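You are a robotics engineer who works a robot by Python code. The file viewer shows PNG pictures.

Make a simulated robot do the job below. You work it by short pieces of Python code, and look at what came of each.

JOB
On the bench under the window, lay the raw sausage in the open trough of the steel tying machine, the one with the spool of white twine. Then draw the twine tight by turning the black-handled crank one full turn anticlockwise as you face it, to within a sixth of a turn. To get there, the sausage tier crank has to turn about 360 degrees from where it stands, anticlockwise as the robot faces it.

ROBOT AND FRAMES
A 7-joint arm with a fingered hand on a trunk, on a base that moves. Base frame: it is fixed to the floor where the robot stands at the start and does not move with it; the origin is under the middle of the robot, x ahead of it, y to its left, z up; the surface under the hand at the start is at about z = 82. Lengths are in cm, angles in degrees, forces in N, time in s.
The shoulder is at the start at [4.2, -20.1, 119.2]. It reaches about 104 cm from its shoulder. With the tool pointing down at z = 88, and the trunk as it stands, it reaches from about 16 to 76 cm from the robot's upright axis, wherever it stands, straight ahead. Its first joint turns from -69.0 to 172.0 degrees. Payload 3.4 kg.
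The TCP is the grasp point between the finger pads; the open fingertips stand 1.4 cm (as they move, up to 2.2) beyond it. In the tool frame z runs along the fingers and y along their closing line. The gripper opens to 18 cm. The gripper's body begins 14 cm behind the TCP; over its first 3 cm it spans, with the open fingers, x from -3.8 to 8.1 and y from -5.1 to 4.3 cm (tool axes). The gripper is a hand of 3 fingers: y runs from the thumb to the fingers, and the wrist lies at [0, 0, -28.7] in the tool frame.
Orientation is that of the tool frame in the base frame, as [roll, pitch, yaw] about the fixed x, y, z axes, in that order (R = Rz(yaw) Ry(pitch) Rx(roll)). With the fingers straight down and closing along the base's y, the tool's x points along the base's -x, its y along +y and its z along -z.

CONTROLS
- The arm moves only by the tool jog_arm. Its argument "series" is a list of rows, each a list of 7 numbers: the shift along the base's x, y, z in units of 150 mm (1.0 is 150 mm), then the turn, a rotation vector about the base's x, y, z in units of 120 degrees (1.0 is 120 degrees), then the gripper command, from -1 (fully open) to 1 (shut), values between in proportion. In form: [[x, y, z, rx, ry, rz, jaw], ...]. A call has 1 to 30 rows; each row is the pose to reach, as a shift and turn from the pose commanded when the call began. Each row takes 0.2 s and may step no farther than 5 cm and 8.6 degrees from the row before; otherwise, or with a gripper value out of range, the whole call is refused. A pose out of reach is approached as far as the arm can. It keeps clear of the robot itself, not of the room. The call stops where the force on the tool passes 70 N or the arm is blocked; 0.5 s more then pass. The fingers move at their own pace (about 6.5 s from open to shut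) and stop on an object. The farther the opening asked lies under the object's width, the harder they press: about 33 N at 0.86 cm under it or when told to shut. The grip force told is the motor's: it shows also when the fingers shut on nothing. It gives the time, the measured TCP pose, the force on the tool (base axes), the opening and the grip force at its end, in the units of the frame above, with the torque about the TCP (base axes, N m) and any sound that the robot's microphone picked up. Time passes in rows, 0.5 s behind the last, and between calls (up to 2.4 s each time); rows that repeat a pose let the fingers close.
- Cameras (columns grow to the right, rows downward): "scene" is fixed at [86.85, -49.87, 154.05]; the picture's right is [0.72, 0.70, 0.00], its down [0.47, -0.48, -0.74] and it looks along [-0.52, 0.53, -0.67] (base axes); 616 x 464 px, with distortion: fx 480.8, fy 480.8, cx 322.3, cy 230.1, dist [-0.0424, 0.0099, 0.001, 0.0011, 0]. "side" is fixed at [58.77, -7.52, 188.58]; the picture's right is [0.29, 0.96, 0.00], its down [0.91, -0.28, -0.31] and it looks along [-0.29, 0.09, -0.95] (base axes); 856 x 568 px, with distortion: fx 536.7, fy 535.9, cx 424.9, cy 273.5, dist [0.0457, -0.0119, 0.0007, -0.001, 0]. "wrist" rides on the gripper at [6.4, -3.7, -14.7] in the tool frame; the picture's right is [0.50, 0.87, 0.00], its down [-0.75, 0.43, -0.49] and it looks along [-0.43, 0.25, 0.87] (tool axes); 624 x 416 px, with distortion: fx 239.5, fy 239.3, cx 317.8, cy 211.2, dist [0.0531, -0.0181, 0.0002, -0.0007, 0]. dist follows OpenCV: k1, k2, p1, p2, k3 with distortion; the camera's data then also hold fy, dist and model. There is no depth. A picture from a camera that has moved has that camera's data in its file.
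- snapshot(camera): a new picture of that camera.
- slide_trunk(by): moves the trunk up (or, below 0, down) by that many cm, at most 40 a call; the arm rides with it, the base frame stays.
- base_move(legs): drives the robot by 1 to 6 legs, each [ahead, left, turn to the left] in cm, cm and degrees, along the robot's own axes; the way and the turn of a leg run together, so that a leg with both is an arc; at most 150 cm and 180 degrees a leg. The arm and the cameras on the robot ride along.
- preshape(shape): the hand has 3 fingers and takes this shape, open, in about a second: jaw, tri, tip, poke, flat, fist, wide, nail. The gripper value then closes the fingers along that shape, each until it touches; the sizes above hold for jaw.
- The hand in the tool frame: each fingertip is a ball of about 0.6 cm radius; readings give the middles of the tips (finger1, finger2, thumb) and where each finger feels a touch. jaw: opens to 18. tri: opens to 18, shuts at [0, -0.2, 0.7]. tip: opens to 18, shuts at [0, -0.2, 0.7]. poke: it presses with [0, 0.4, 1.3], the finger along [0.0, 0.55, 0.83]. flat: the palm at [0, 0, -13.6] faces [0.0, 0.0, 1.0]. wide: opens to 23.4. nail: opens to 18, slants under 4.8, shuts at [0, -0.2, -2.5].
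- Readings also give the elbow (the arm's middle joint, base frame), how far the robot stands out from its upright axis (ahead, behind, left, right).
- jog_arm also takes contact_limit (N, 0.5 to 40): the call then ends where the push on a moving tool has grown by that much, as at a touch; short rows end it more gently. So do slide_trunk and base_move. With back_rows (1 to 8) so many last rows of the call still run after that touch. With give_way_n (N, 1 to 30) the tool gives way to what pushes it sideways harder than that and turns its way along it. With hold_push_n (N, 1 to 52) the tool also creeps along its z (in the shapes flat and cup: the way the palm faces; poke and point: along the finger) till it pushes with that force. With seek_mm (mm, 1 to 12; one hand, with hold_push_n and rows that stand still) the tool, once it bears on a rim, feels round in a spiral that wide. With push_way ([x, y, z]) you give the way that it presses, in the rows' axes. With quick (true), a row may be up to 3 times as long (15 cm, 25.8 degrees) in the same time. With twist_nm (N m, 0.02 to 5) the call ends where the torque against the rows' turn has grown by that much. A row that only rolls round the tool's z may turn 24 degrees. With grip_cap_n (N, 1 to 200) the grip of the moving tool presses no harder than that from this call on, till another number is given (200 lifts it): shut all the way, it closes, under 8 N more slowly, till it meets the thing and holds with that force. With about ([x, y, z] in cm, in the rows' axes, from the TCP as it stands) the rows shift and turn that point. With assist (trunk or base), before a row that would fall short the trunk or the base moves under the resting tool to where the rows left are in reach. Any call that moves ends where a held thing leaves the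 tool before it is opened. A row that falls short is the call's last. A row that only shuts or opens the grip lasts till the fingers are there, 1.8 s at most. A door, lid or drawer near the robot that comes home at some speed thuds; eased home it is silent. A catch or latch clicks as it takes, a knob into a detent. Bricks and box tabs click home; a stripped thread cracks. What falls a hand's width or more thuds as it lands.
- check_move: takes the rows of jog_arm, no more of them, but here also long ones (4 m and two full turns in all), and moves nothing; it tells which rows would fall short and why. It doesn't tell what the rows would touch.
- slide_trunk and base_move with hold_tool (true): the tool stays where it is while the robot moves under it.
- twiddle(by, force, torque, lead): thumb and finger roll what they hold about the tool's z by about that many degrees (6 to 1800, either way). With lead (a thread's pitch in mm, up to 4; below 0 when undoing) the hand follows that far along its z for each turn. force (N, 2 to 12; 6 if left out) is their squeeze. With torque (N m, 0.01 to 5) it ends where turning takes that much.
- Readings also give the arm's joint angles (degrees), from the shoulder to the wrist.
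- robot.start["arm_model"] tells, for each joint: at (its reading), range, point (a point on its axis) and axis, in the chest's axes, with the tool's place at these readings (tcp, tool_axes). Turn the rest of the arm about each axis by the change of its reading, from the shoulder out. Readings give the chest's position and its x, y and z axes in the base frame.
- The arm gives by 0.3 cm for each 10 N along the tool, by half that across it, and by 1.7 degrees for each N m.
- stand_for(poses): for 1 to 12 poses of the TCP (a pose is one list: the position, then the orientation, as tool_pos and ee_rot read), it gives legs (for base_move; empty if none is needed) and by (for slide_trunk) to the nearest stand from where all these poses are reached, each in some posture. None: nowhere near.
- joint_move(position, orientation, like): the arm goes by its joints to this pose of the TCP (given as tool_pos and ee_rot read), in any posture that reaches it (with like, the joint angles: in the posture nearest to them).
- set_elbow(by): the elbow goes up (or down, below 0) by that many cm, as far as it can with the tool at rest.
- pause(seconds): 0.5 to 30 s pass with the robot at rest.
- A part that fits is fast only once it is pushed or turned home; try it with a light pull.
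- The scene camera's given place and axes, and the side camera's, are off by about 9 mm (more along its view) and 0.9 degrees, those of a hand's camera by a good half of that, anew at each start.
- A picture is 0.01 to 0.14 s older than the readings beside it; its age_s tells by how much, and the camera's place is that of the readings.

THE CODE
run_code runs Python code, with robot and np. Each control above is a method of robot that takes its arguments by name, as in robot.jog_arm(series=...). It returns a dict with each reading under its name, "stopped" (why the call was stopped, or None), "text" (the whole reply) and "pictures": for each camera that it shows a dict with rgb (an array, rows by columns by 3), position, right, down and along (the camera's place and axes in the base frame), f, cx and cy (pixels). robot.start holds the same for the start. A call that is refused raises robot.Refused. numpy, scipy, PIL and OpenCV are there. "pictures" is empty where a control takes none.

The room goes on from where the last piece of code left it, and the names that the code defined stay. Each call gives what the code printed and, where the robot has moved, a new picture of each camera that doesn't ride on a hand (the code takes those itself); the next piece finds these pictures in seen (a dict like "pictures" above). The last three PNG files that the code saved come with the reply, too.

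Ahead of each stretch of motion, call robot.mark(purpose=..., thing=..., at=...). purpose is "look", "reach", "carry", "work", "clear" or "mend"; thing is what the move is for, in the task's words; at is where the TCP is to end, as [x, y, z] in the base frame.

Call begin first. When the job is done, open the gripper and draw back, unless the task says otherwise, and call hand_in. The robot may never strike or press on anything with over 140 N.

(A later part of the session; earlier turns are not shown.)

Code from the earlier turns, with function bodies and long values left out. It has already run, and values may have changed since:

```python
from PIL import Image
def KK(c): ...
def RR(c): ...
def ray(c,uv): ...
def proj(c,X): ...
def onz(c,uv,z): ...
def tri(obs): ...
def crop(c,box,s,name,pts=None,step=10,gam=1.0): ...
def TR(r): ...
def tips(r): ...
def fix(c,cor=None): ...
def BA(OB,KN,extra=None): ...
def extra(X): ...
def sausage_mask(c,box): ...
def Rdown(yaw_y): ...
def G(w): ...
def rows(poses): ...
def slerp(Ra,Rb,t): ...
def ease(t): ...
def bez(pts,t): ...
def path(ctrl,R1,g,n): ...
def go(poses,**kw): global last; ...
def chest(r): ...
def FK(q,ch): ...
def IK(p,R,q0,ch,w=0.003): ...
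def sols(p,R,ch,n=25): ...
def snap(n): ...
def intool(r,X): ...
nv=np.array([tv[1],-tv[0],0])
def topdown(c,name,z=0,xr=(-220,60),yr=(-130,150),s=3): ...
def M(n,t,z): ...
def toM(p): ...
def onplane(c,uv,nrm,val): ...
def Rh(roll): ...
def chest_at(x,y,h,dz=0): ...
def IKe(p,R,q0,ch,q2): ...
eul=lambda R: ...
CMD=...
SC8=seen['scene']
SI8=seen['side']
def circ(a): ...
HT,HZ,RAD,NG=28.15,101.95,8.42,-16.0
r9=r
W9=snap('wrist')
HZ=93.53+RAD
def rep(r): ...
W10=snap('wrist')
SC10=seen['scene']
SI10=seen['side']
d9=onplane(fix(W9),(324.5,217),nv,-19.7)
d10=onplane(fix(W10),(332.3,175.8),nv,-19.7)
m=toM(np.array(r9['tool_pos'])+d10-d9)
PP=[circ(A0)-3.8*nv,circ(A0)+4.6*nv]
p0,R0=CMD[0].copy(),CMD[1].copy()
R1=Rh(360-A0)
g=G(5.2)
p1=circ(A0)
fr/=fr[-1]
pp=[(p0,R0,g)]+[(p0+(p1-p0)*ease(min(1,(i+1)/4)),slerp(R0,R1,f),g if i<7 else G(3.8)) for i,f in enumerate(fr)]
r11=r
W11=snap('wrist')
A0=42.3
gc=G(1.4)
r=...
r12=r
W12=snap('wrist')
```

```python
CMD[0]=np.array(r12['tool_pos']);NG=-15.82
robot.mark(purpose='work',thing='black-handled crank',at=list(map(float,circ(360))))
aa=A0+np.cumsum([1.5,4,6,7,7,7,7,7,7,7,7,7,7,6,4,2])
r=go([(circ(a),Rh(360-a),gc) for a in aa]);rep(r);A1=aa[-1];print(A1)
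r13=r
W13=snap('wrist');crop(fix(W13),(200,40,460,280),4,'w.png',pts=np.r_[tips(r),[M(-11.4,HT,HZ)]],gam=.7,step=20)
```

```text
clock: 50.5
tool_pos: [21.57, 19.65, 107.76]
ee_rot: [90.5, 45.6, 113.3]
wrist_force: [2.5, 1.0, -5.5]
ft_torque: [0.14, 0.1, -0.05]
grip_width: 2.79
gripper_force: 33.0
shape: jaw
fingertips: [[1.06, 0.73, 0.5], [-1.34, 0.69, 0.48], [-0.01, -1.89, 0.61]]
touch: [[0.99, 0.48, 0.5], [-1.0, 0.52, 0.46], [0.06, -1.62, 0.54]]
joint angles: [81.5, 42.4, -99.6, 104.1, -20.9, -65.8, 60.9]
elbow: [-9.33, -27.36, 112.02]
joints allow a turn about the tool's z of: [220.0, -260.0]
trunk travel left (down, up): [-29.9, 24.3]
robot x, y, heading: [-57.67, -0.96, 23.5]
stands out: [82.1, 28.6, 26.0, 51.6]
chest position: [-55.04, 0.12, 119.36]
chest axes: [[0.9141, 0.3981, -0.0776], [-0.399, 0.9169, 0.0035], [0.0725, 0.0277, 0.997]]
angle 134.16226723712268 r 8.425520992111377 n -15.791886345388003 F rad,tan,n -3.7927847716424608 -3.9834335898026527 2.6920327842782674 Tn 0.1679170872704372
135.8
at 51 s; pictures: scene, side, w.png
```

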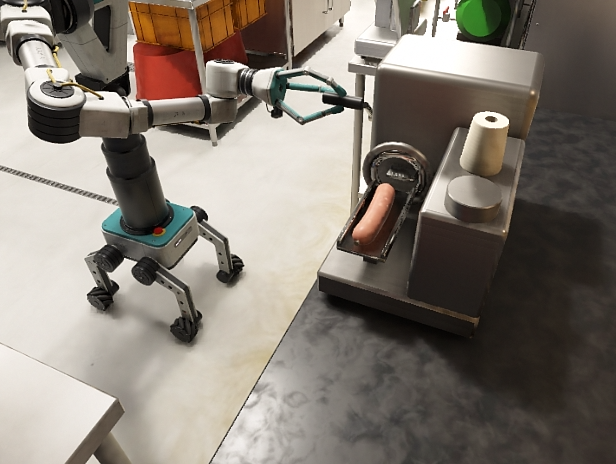

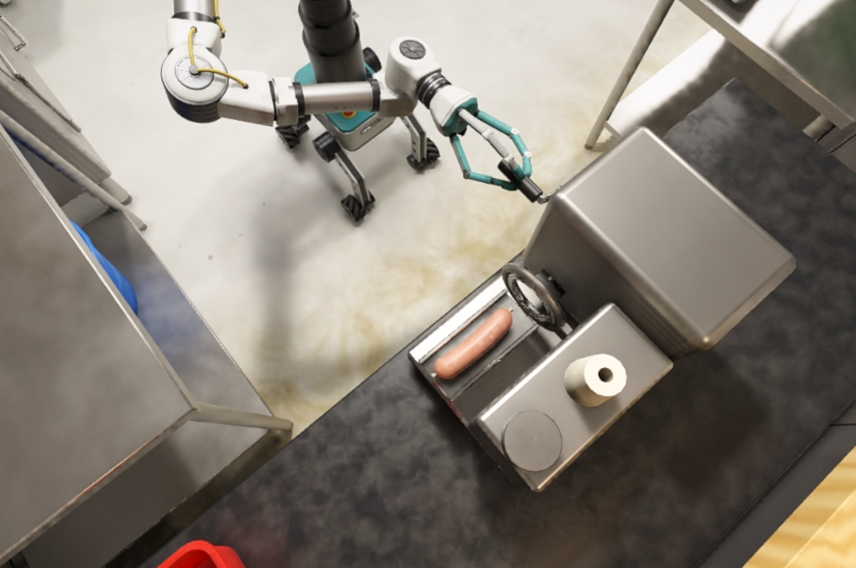

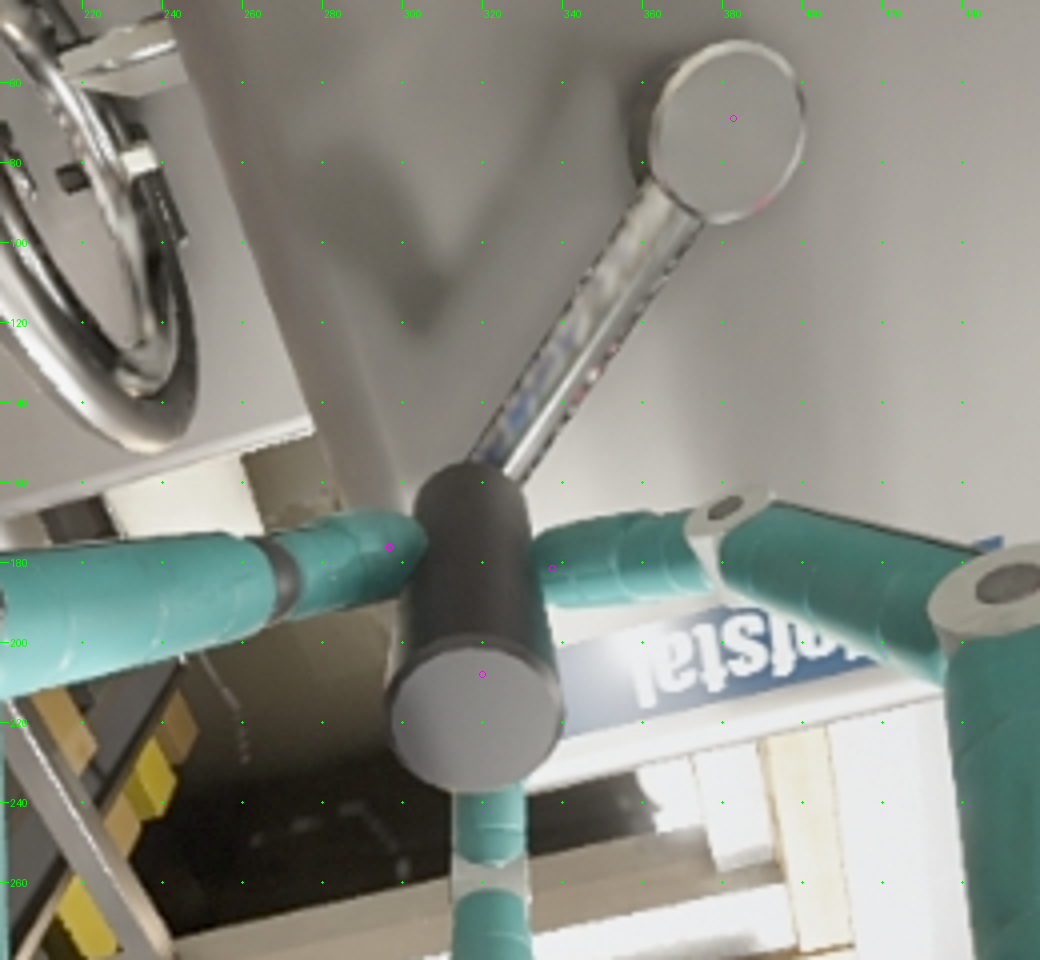

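```python
aa=A1+np.cumsum([2.5,5.5]+[8.25]*25+[6.5,4,1.5]);print(aa[-1],len(aa))
RAD=8.33;HZ=101.85
pp=[(circ(a),Rh(360-a),gc) for a in aa]
rw=rows(pp);print(np.abs(np.array(rw)).max(0))
ck=robot.check_move(series=rw);print(ck['text'])
if ck['text'].startswith('every'):
    r=go(pp);rep(r);r14=r
    W14=snap('wrist');crop(fix(W14),(200,40,460,280),4,'w.png',pts=np.r_[tips(r),[M(-11.4,HT,HZ)]],gam=.7,step=20)
```

```text
362.05 30
[0.37 0.87 0.96 1.37 0.58 0.   0.84]
every row is in reach
fingertips at the last pose, as now bent (base frame): [[20.0, 24.2, 94.8], [20.0, 24.1, 92.4], [19.1, 26.6, 93.7]]
clock: 57.2
tool_pos: [19.4, 24.82, 93.65]
ee_rot: [93.0, -87.8, 109.9]
wrist_force: [3.0, 5.0, -3.4]
ft_torque: [-0.03, -0.03, 0.01]
grip_width: 2.85
gripper_force: 32.5
shape: jaw
fingertips: [[1.16, 0.5, 0.52], [-1.32, 0.58, 0.5], [0.03, -2.06, 0.58]]
touch: [[1.08, 0.3, 0.6], [-1.03, 0.49, 0.48], [-0.08, -1.72, 0.65]]
joint angles: [85.2, 27.4, -125.4, 90.1, -23.7, -74.3, -141.4]
elbow: [-7.99, -17.74, 111.64]
joints allow a turn about the tool's z of: [360.0, -40.0]
trunk travel left (down, up): [-29.9, 24.3]
robot x, y, heading: [-57.67, -0.96, 23.5]
stands out: [82.3, 28.5, 26.0, 44.2]
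chest position: [-54.99, 0.09, 119.27]
chest axes: [[0.9141, 0.398, -0.0779], [-0.3991, 0.9169, 0.002], [0.0722, 0.0293, 0.997]]
angle 3.052657945918256 r 8.211652224374237 n -15.773304628131136 F rad,tan,n 3.2123183241476228 -3.6098864067994936 4.712720139616786 Tn -0.03932572350941593
at 57 s; pictures: scene, side, w.png
```

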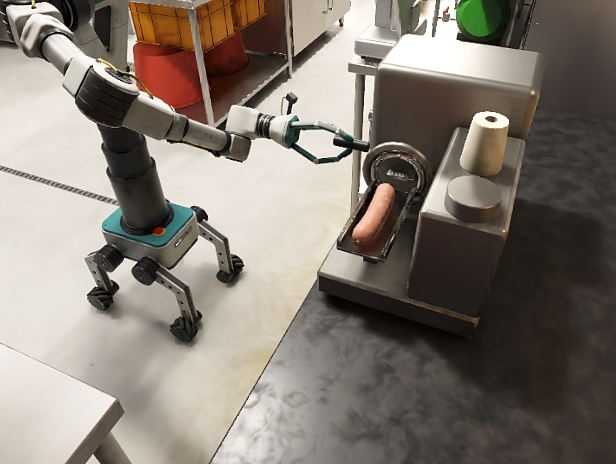

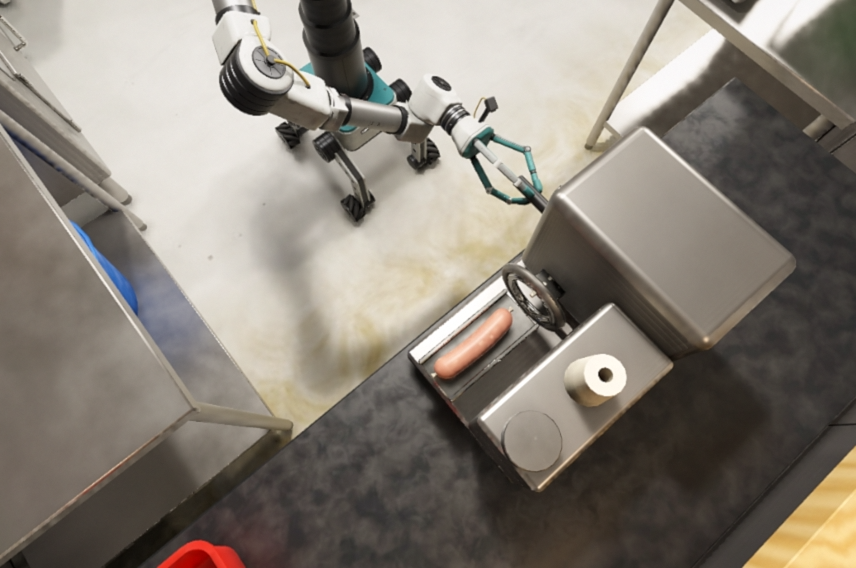

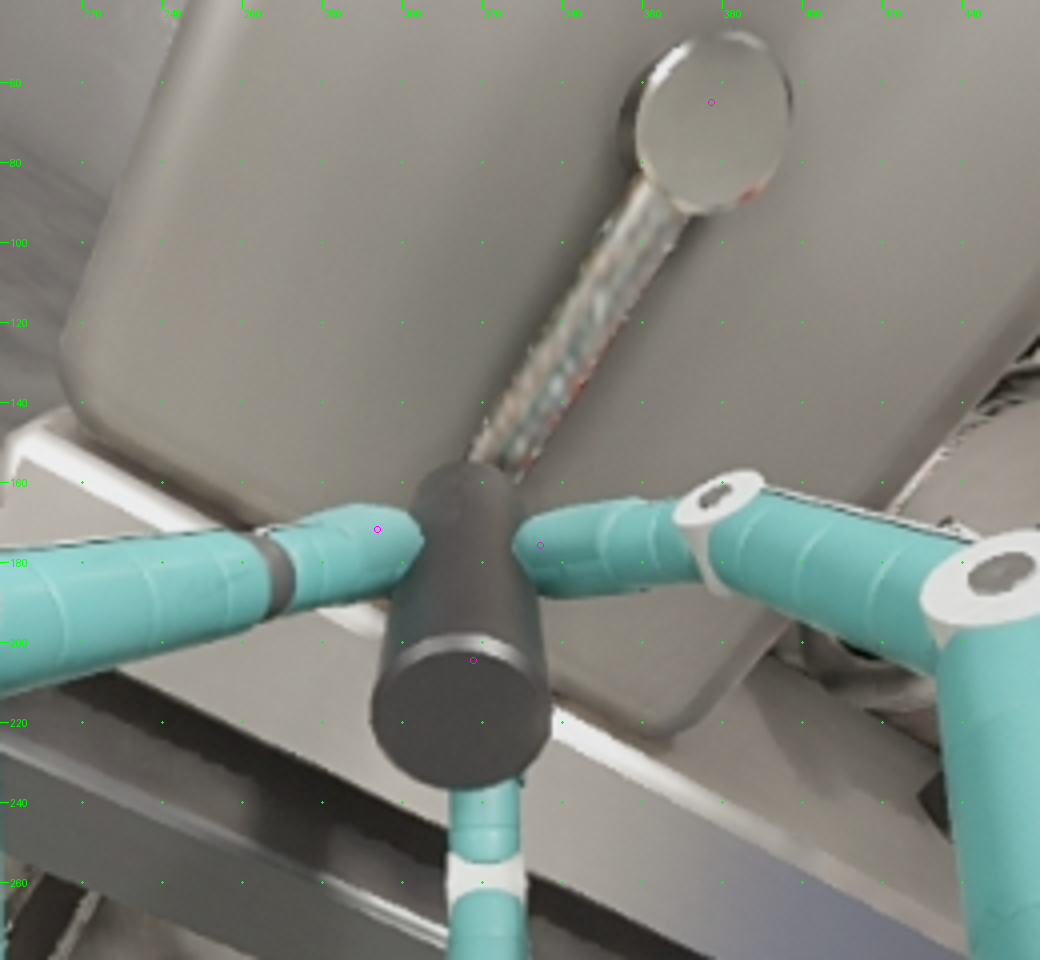

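```python
p0,R0=CMD[0].copy(),CMD[1].copy();pe=p0-16*nv
robot.mark(purpose='clear',thing='black-handled crank',at=list(map(float,pe)))
pp=[(p0,R0,G(5.5))]+path([pe],R0,G(12),11)
ck=robot.check_move(series=rows(pp));print(ck['text'])
if ck['text'].startswith('every'):
    r=go(pp);r15=r
    W15=snap('wrist');SC15=snap('scene');SI15=snap('side')
    Image.fromarray(W15['rgb']).resize((1248,832),Image.LANCZOS).save('w.png')
    Image.fromarray(np.hstack([SC8['rgb'][90:290,310:450],SC15['rgb'][90:290,310:450]])).resize((1400,1000),Image.BICUBIC).save('sc.png')
    Image.fromarray(np.hstack([SI8['rgb'][160:420,400:590],SI15['rgb'][160:420,400:590]])).resize((1520,1040),Image.BICUBIC).save('si.png')
```

```text
every row is in reach
fingertips at the last pose, as now bent (base frame): [[5.2, 18.1, 94.9], [5.2, 17.9, 92.4], [4.3, 20.4, 93.6]]
clock: 62.3
tool_pos: [4.48, 18.36, 93.48]
ee_rot: [95.3, -87.8, 107.5]
wrist_force: [-0.6, -0.1, 0.5]
ft_torque: [0.02, 0.01, -0.01]
grip_width: 11.87
gripper_force: 0.0
shape: jaw
fingertips: [[5.69, 3.34, 0.7], [-5.67, 3.32, 0.78], [-0.07, -6.58, 0.7]]
joint angles: [80.9, 33.2, -128.5, 115.3, -30.5, -96.4, -148.4]
elbow: [-8.51, -22.24, 109.28]
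joints allow a turn about the tool's z of: [360.0, -40.0]
trunk travel left (down, up): [-29.9, 24.3]
robot x, y, heading: [-57.67, -0.97, 23.5]
stands out: [66.2, 28.6, 26.0, 47.6]
chest position: [-55.17, 0.02, 119.29]
chest axes: [[0.9142, 0.3982, -0.0758], [-0.3991, 0.9169, 0.0035], [0.0709, 0.027, 0.9971]]
at 62 s; pictures: scene, side, w.png, sc.png, si.png
```

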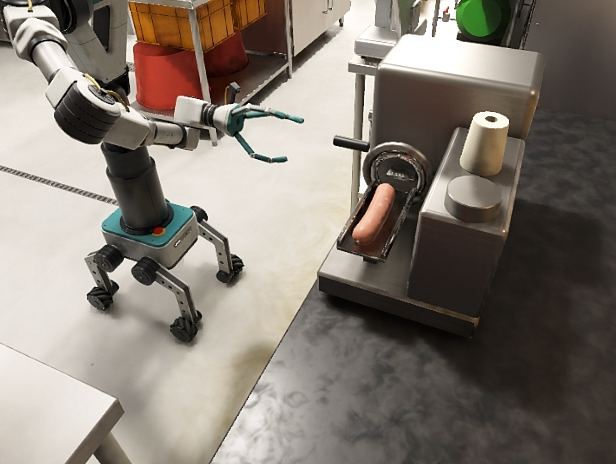

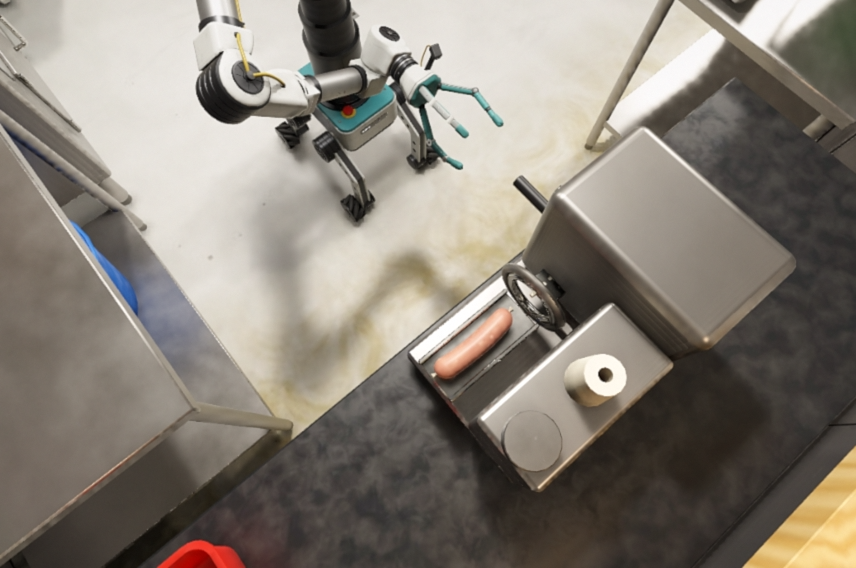

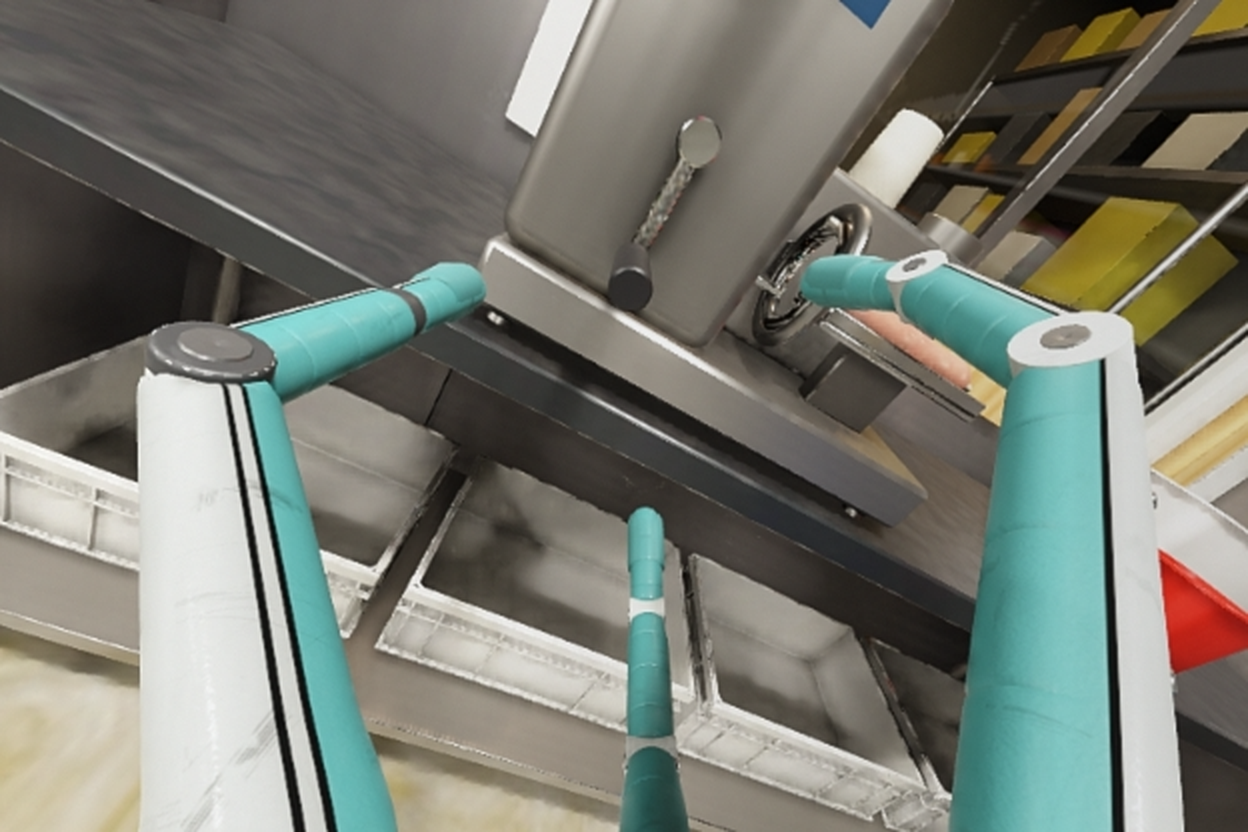

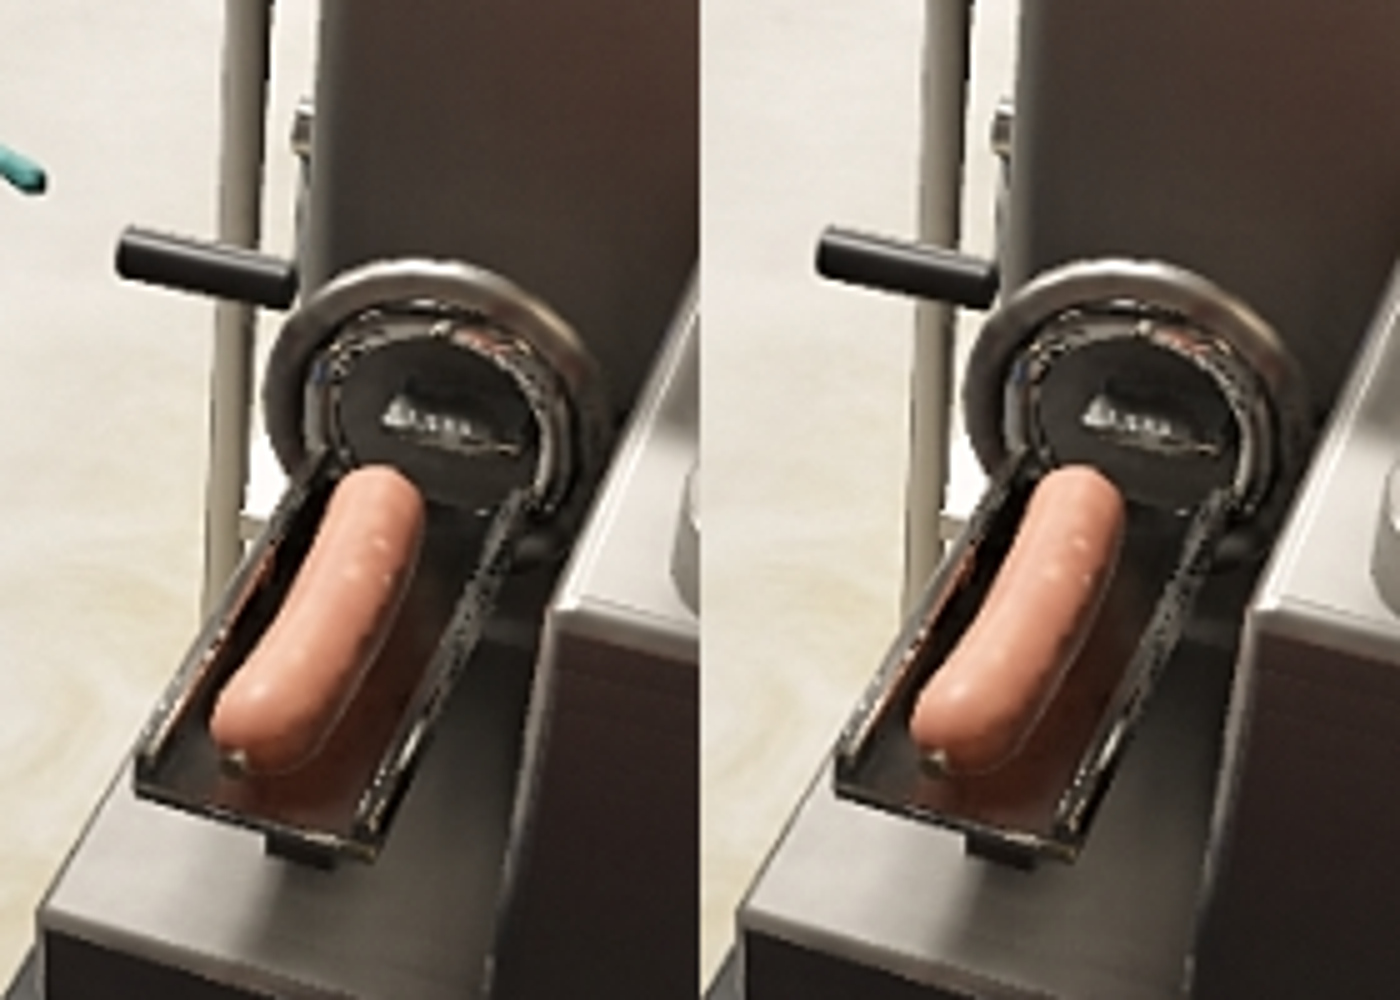

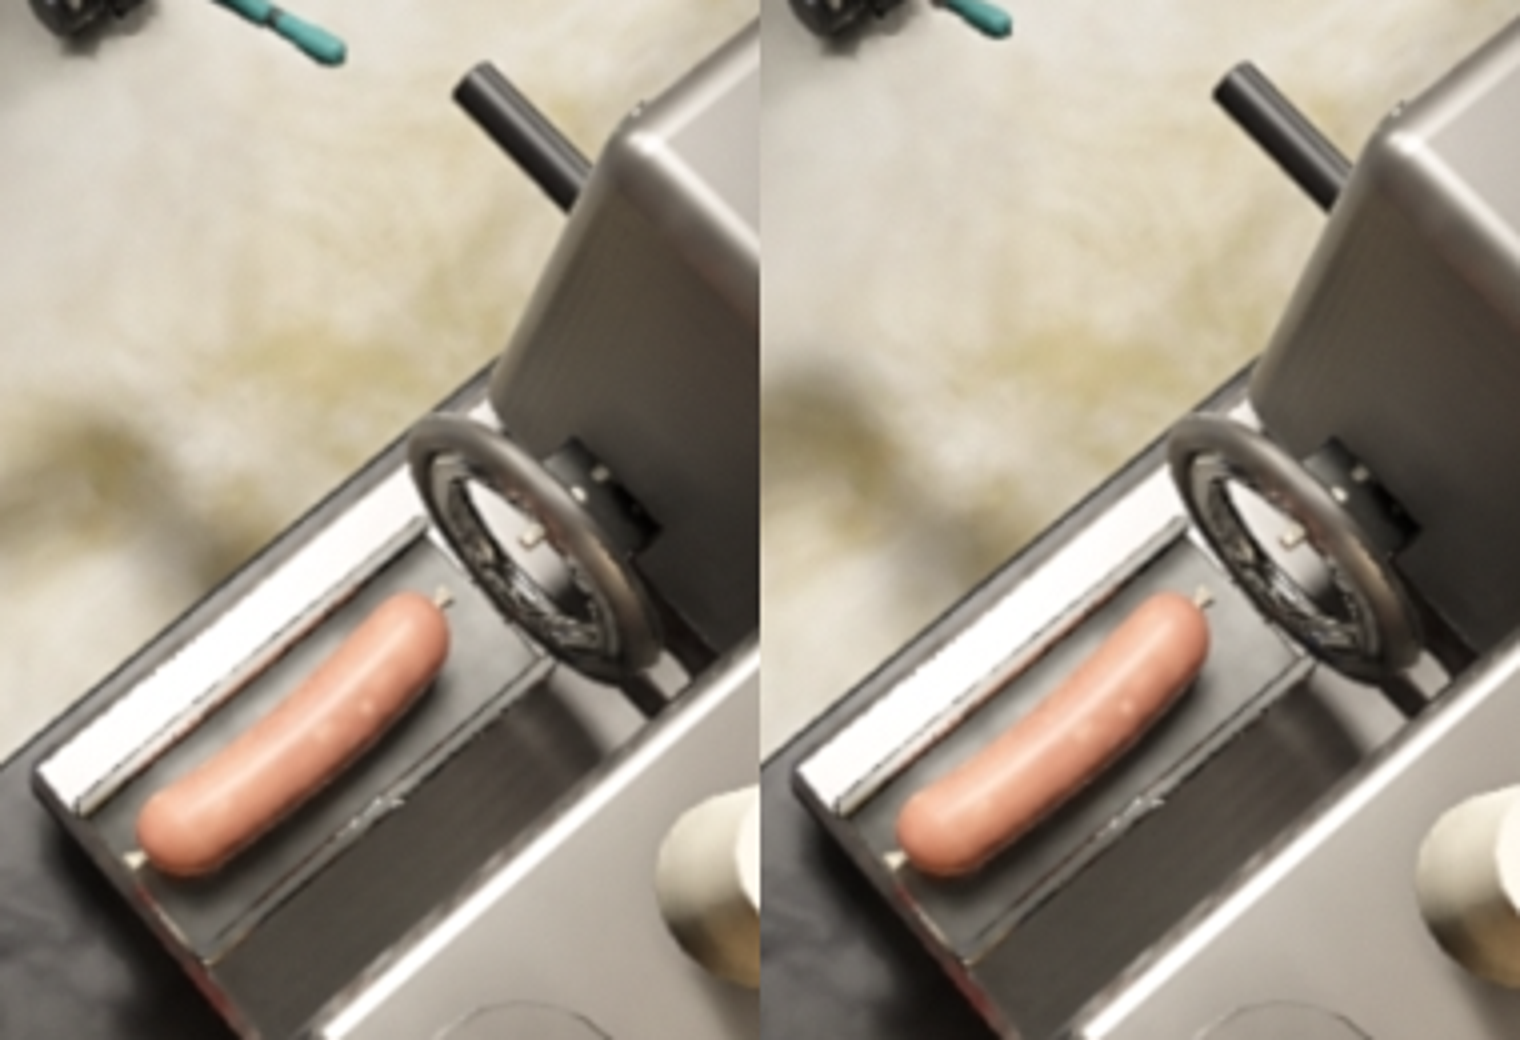

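Request:
hand_in()

```text
Handed in.
```

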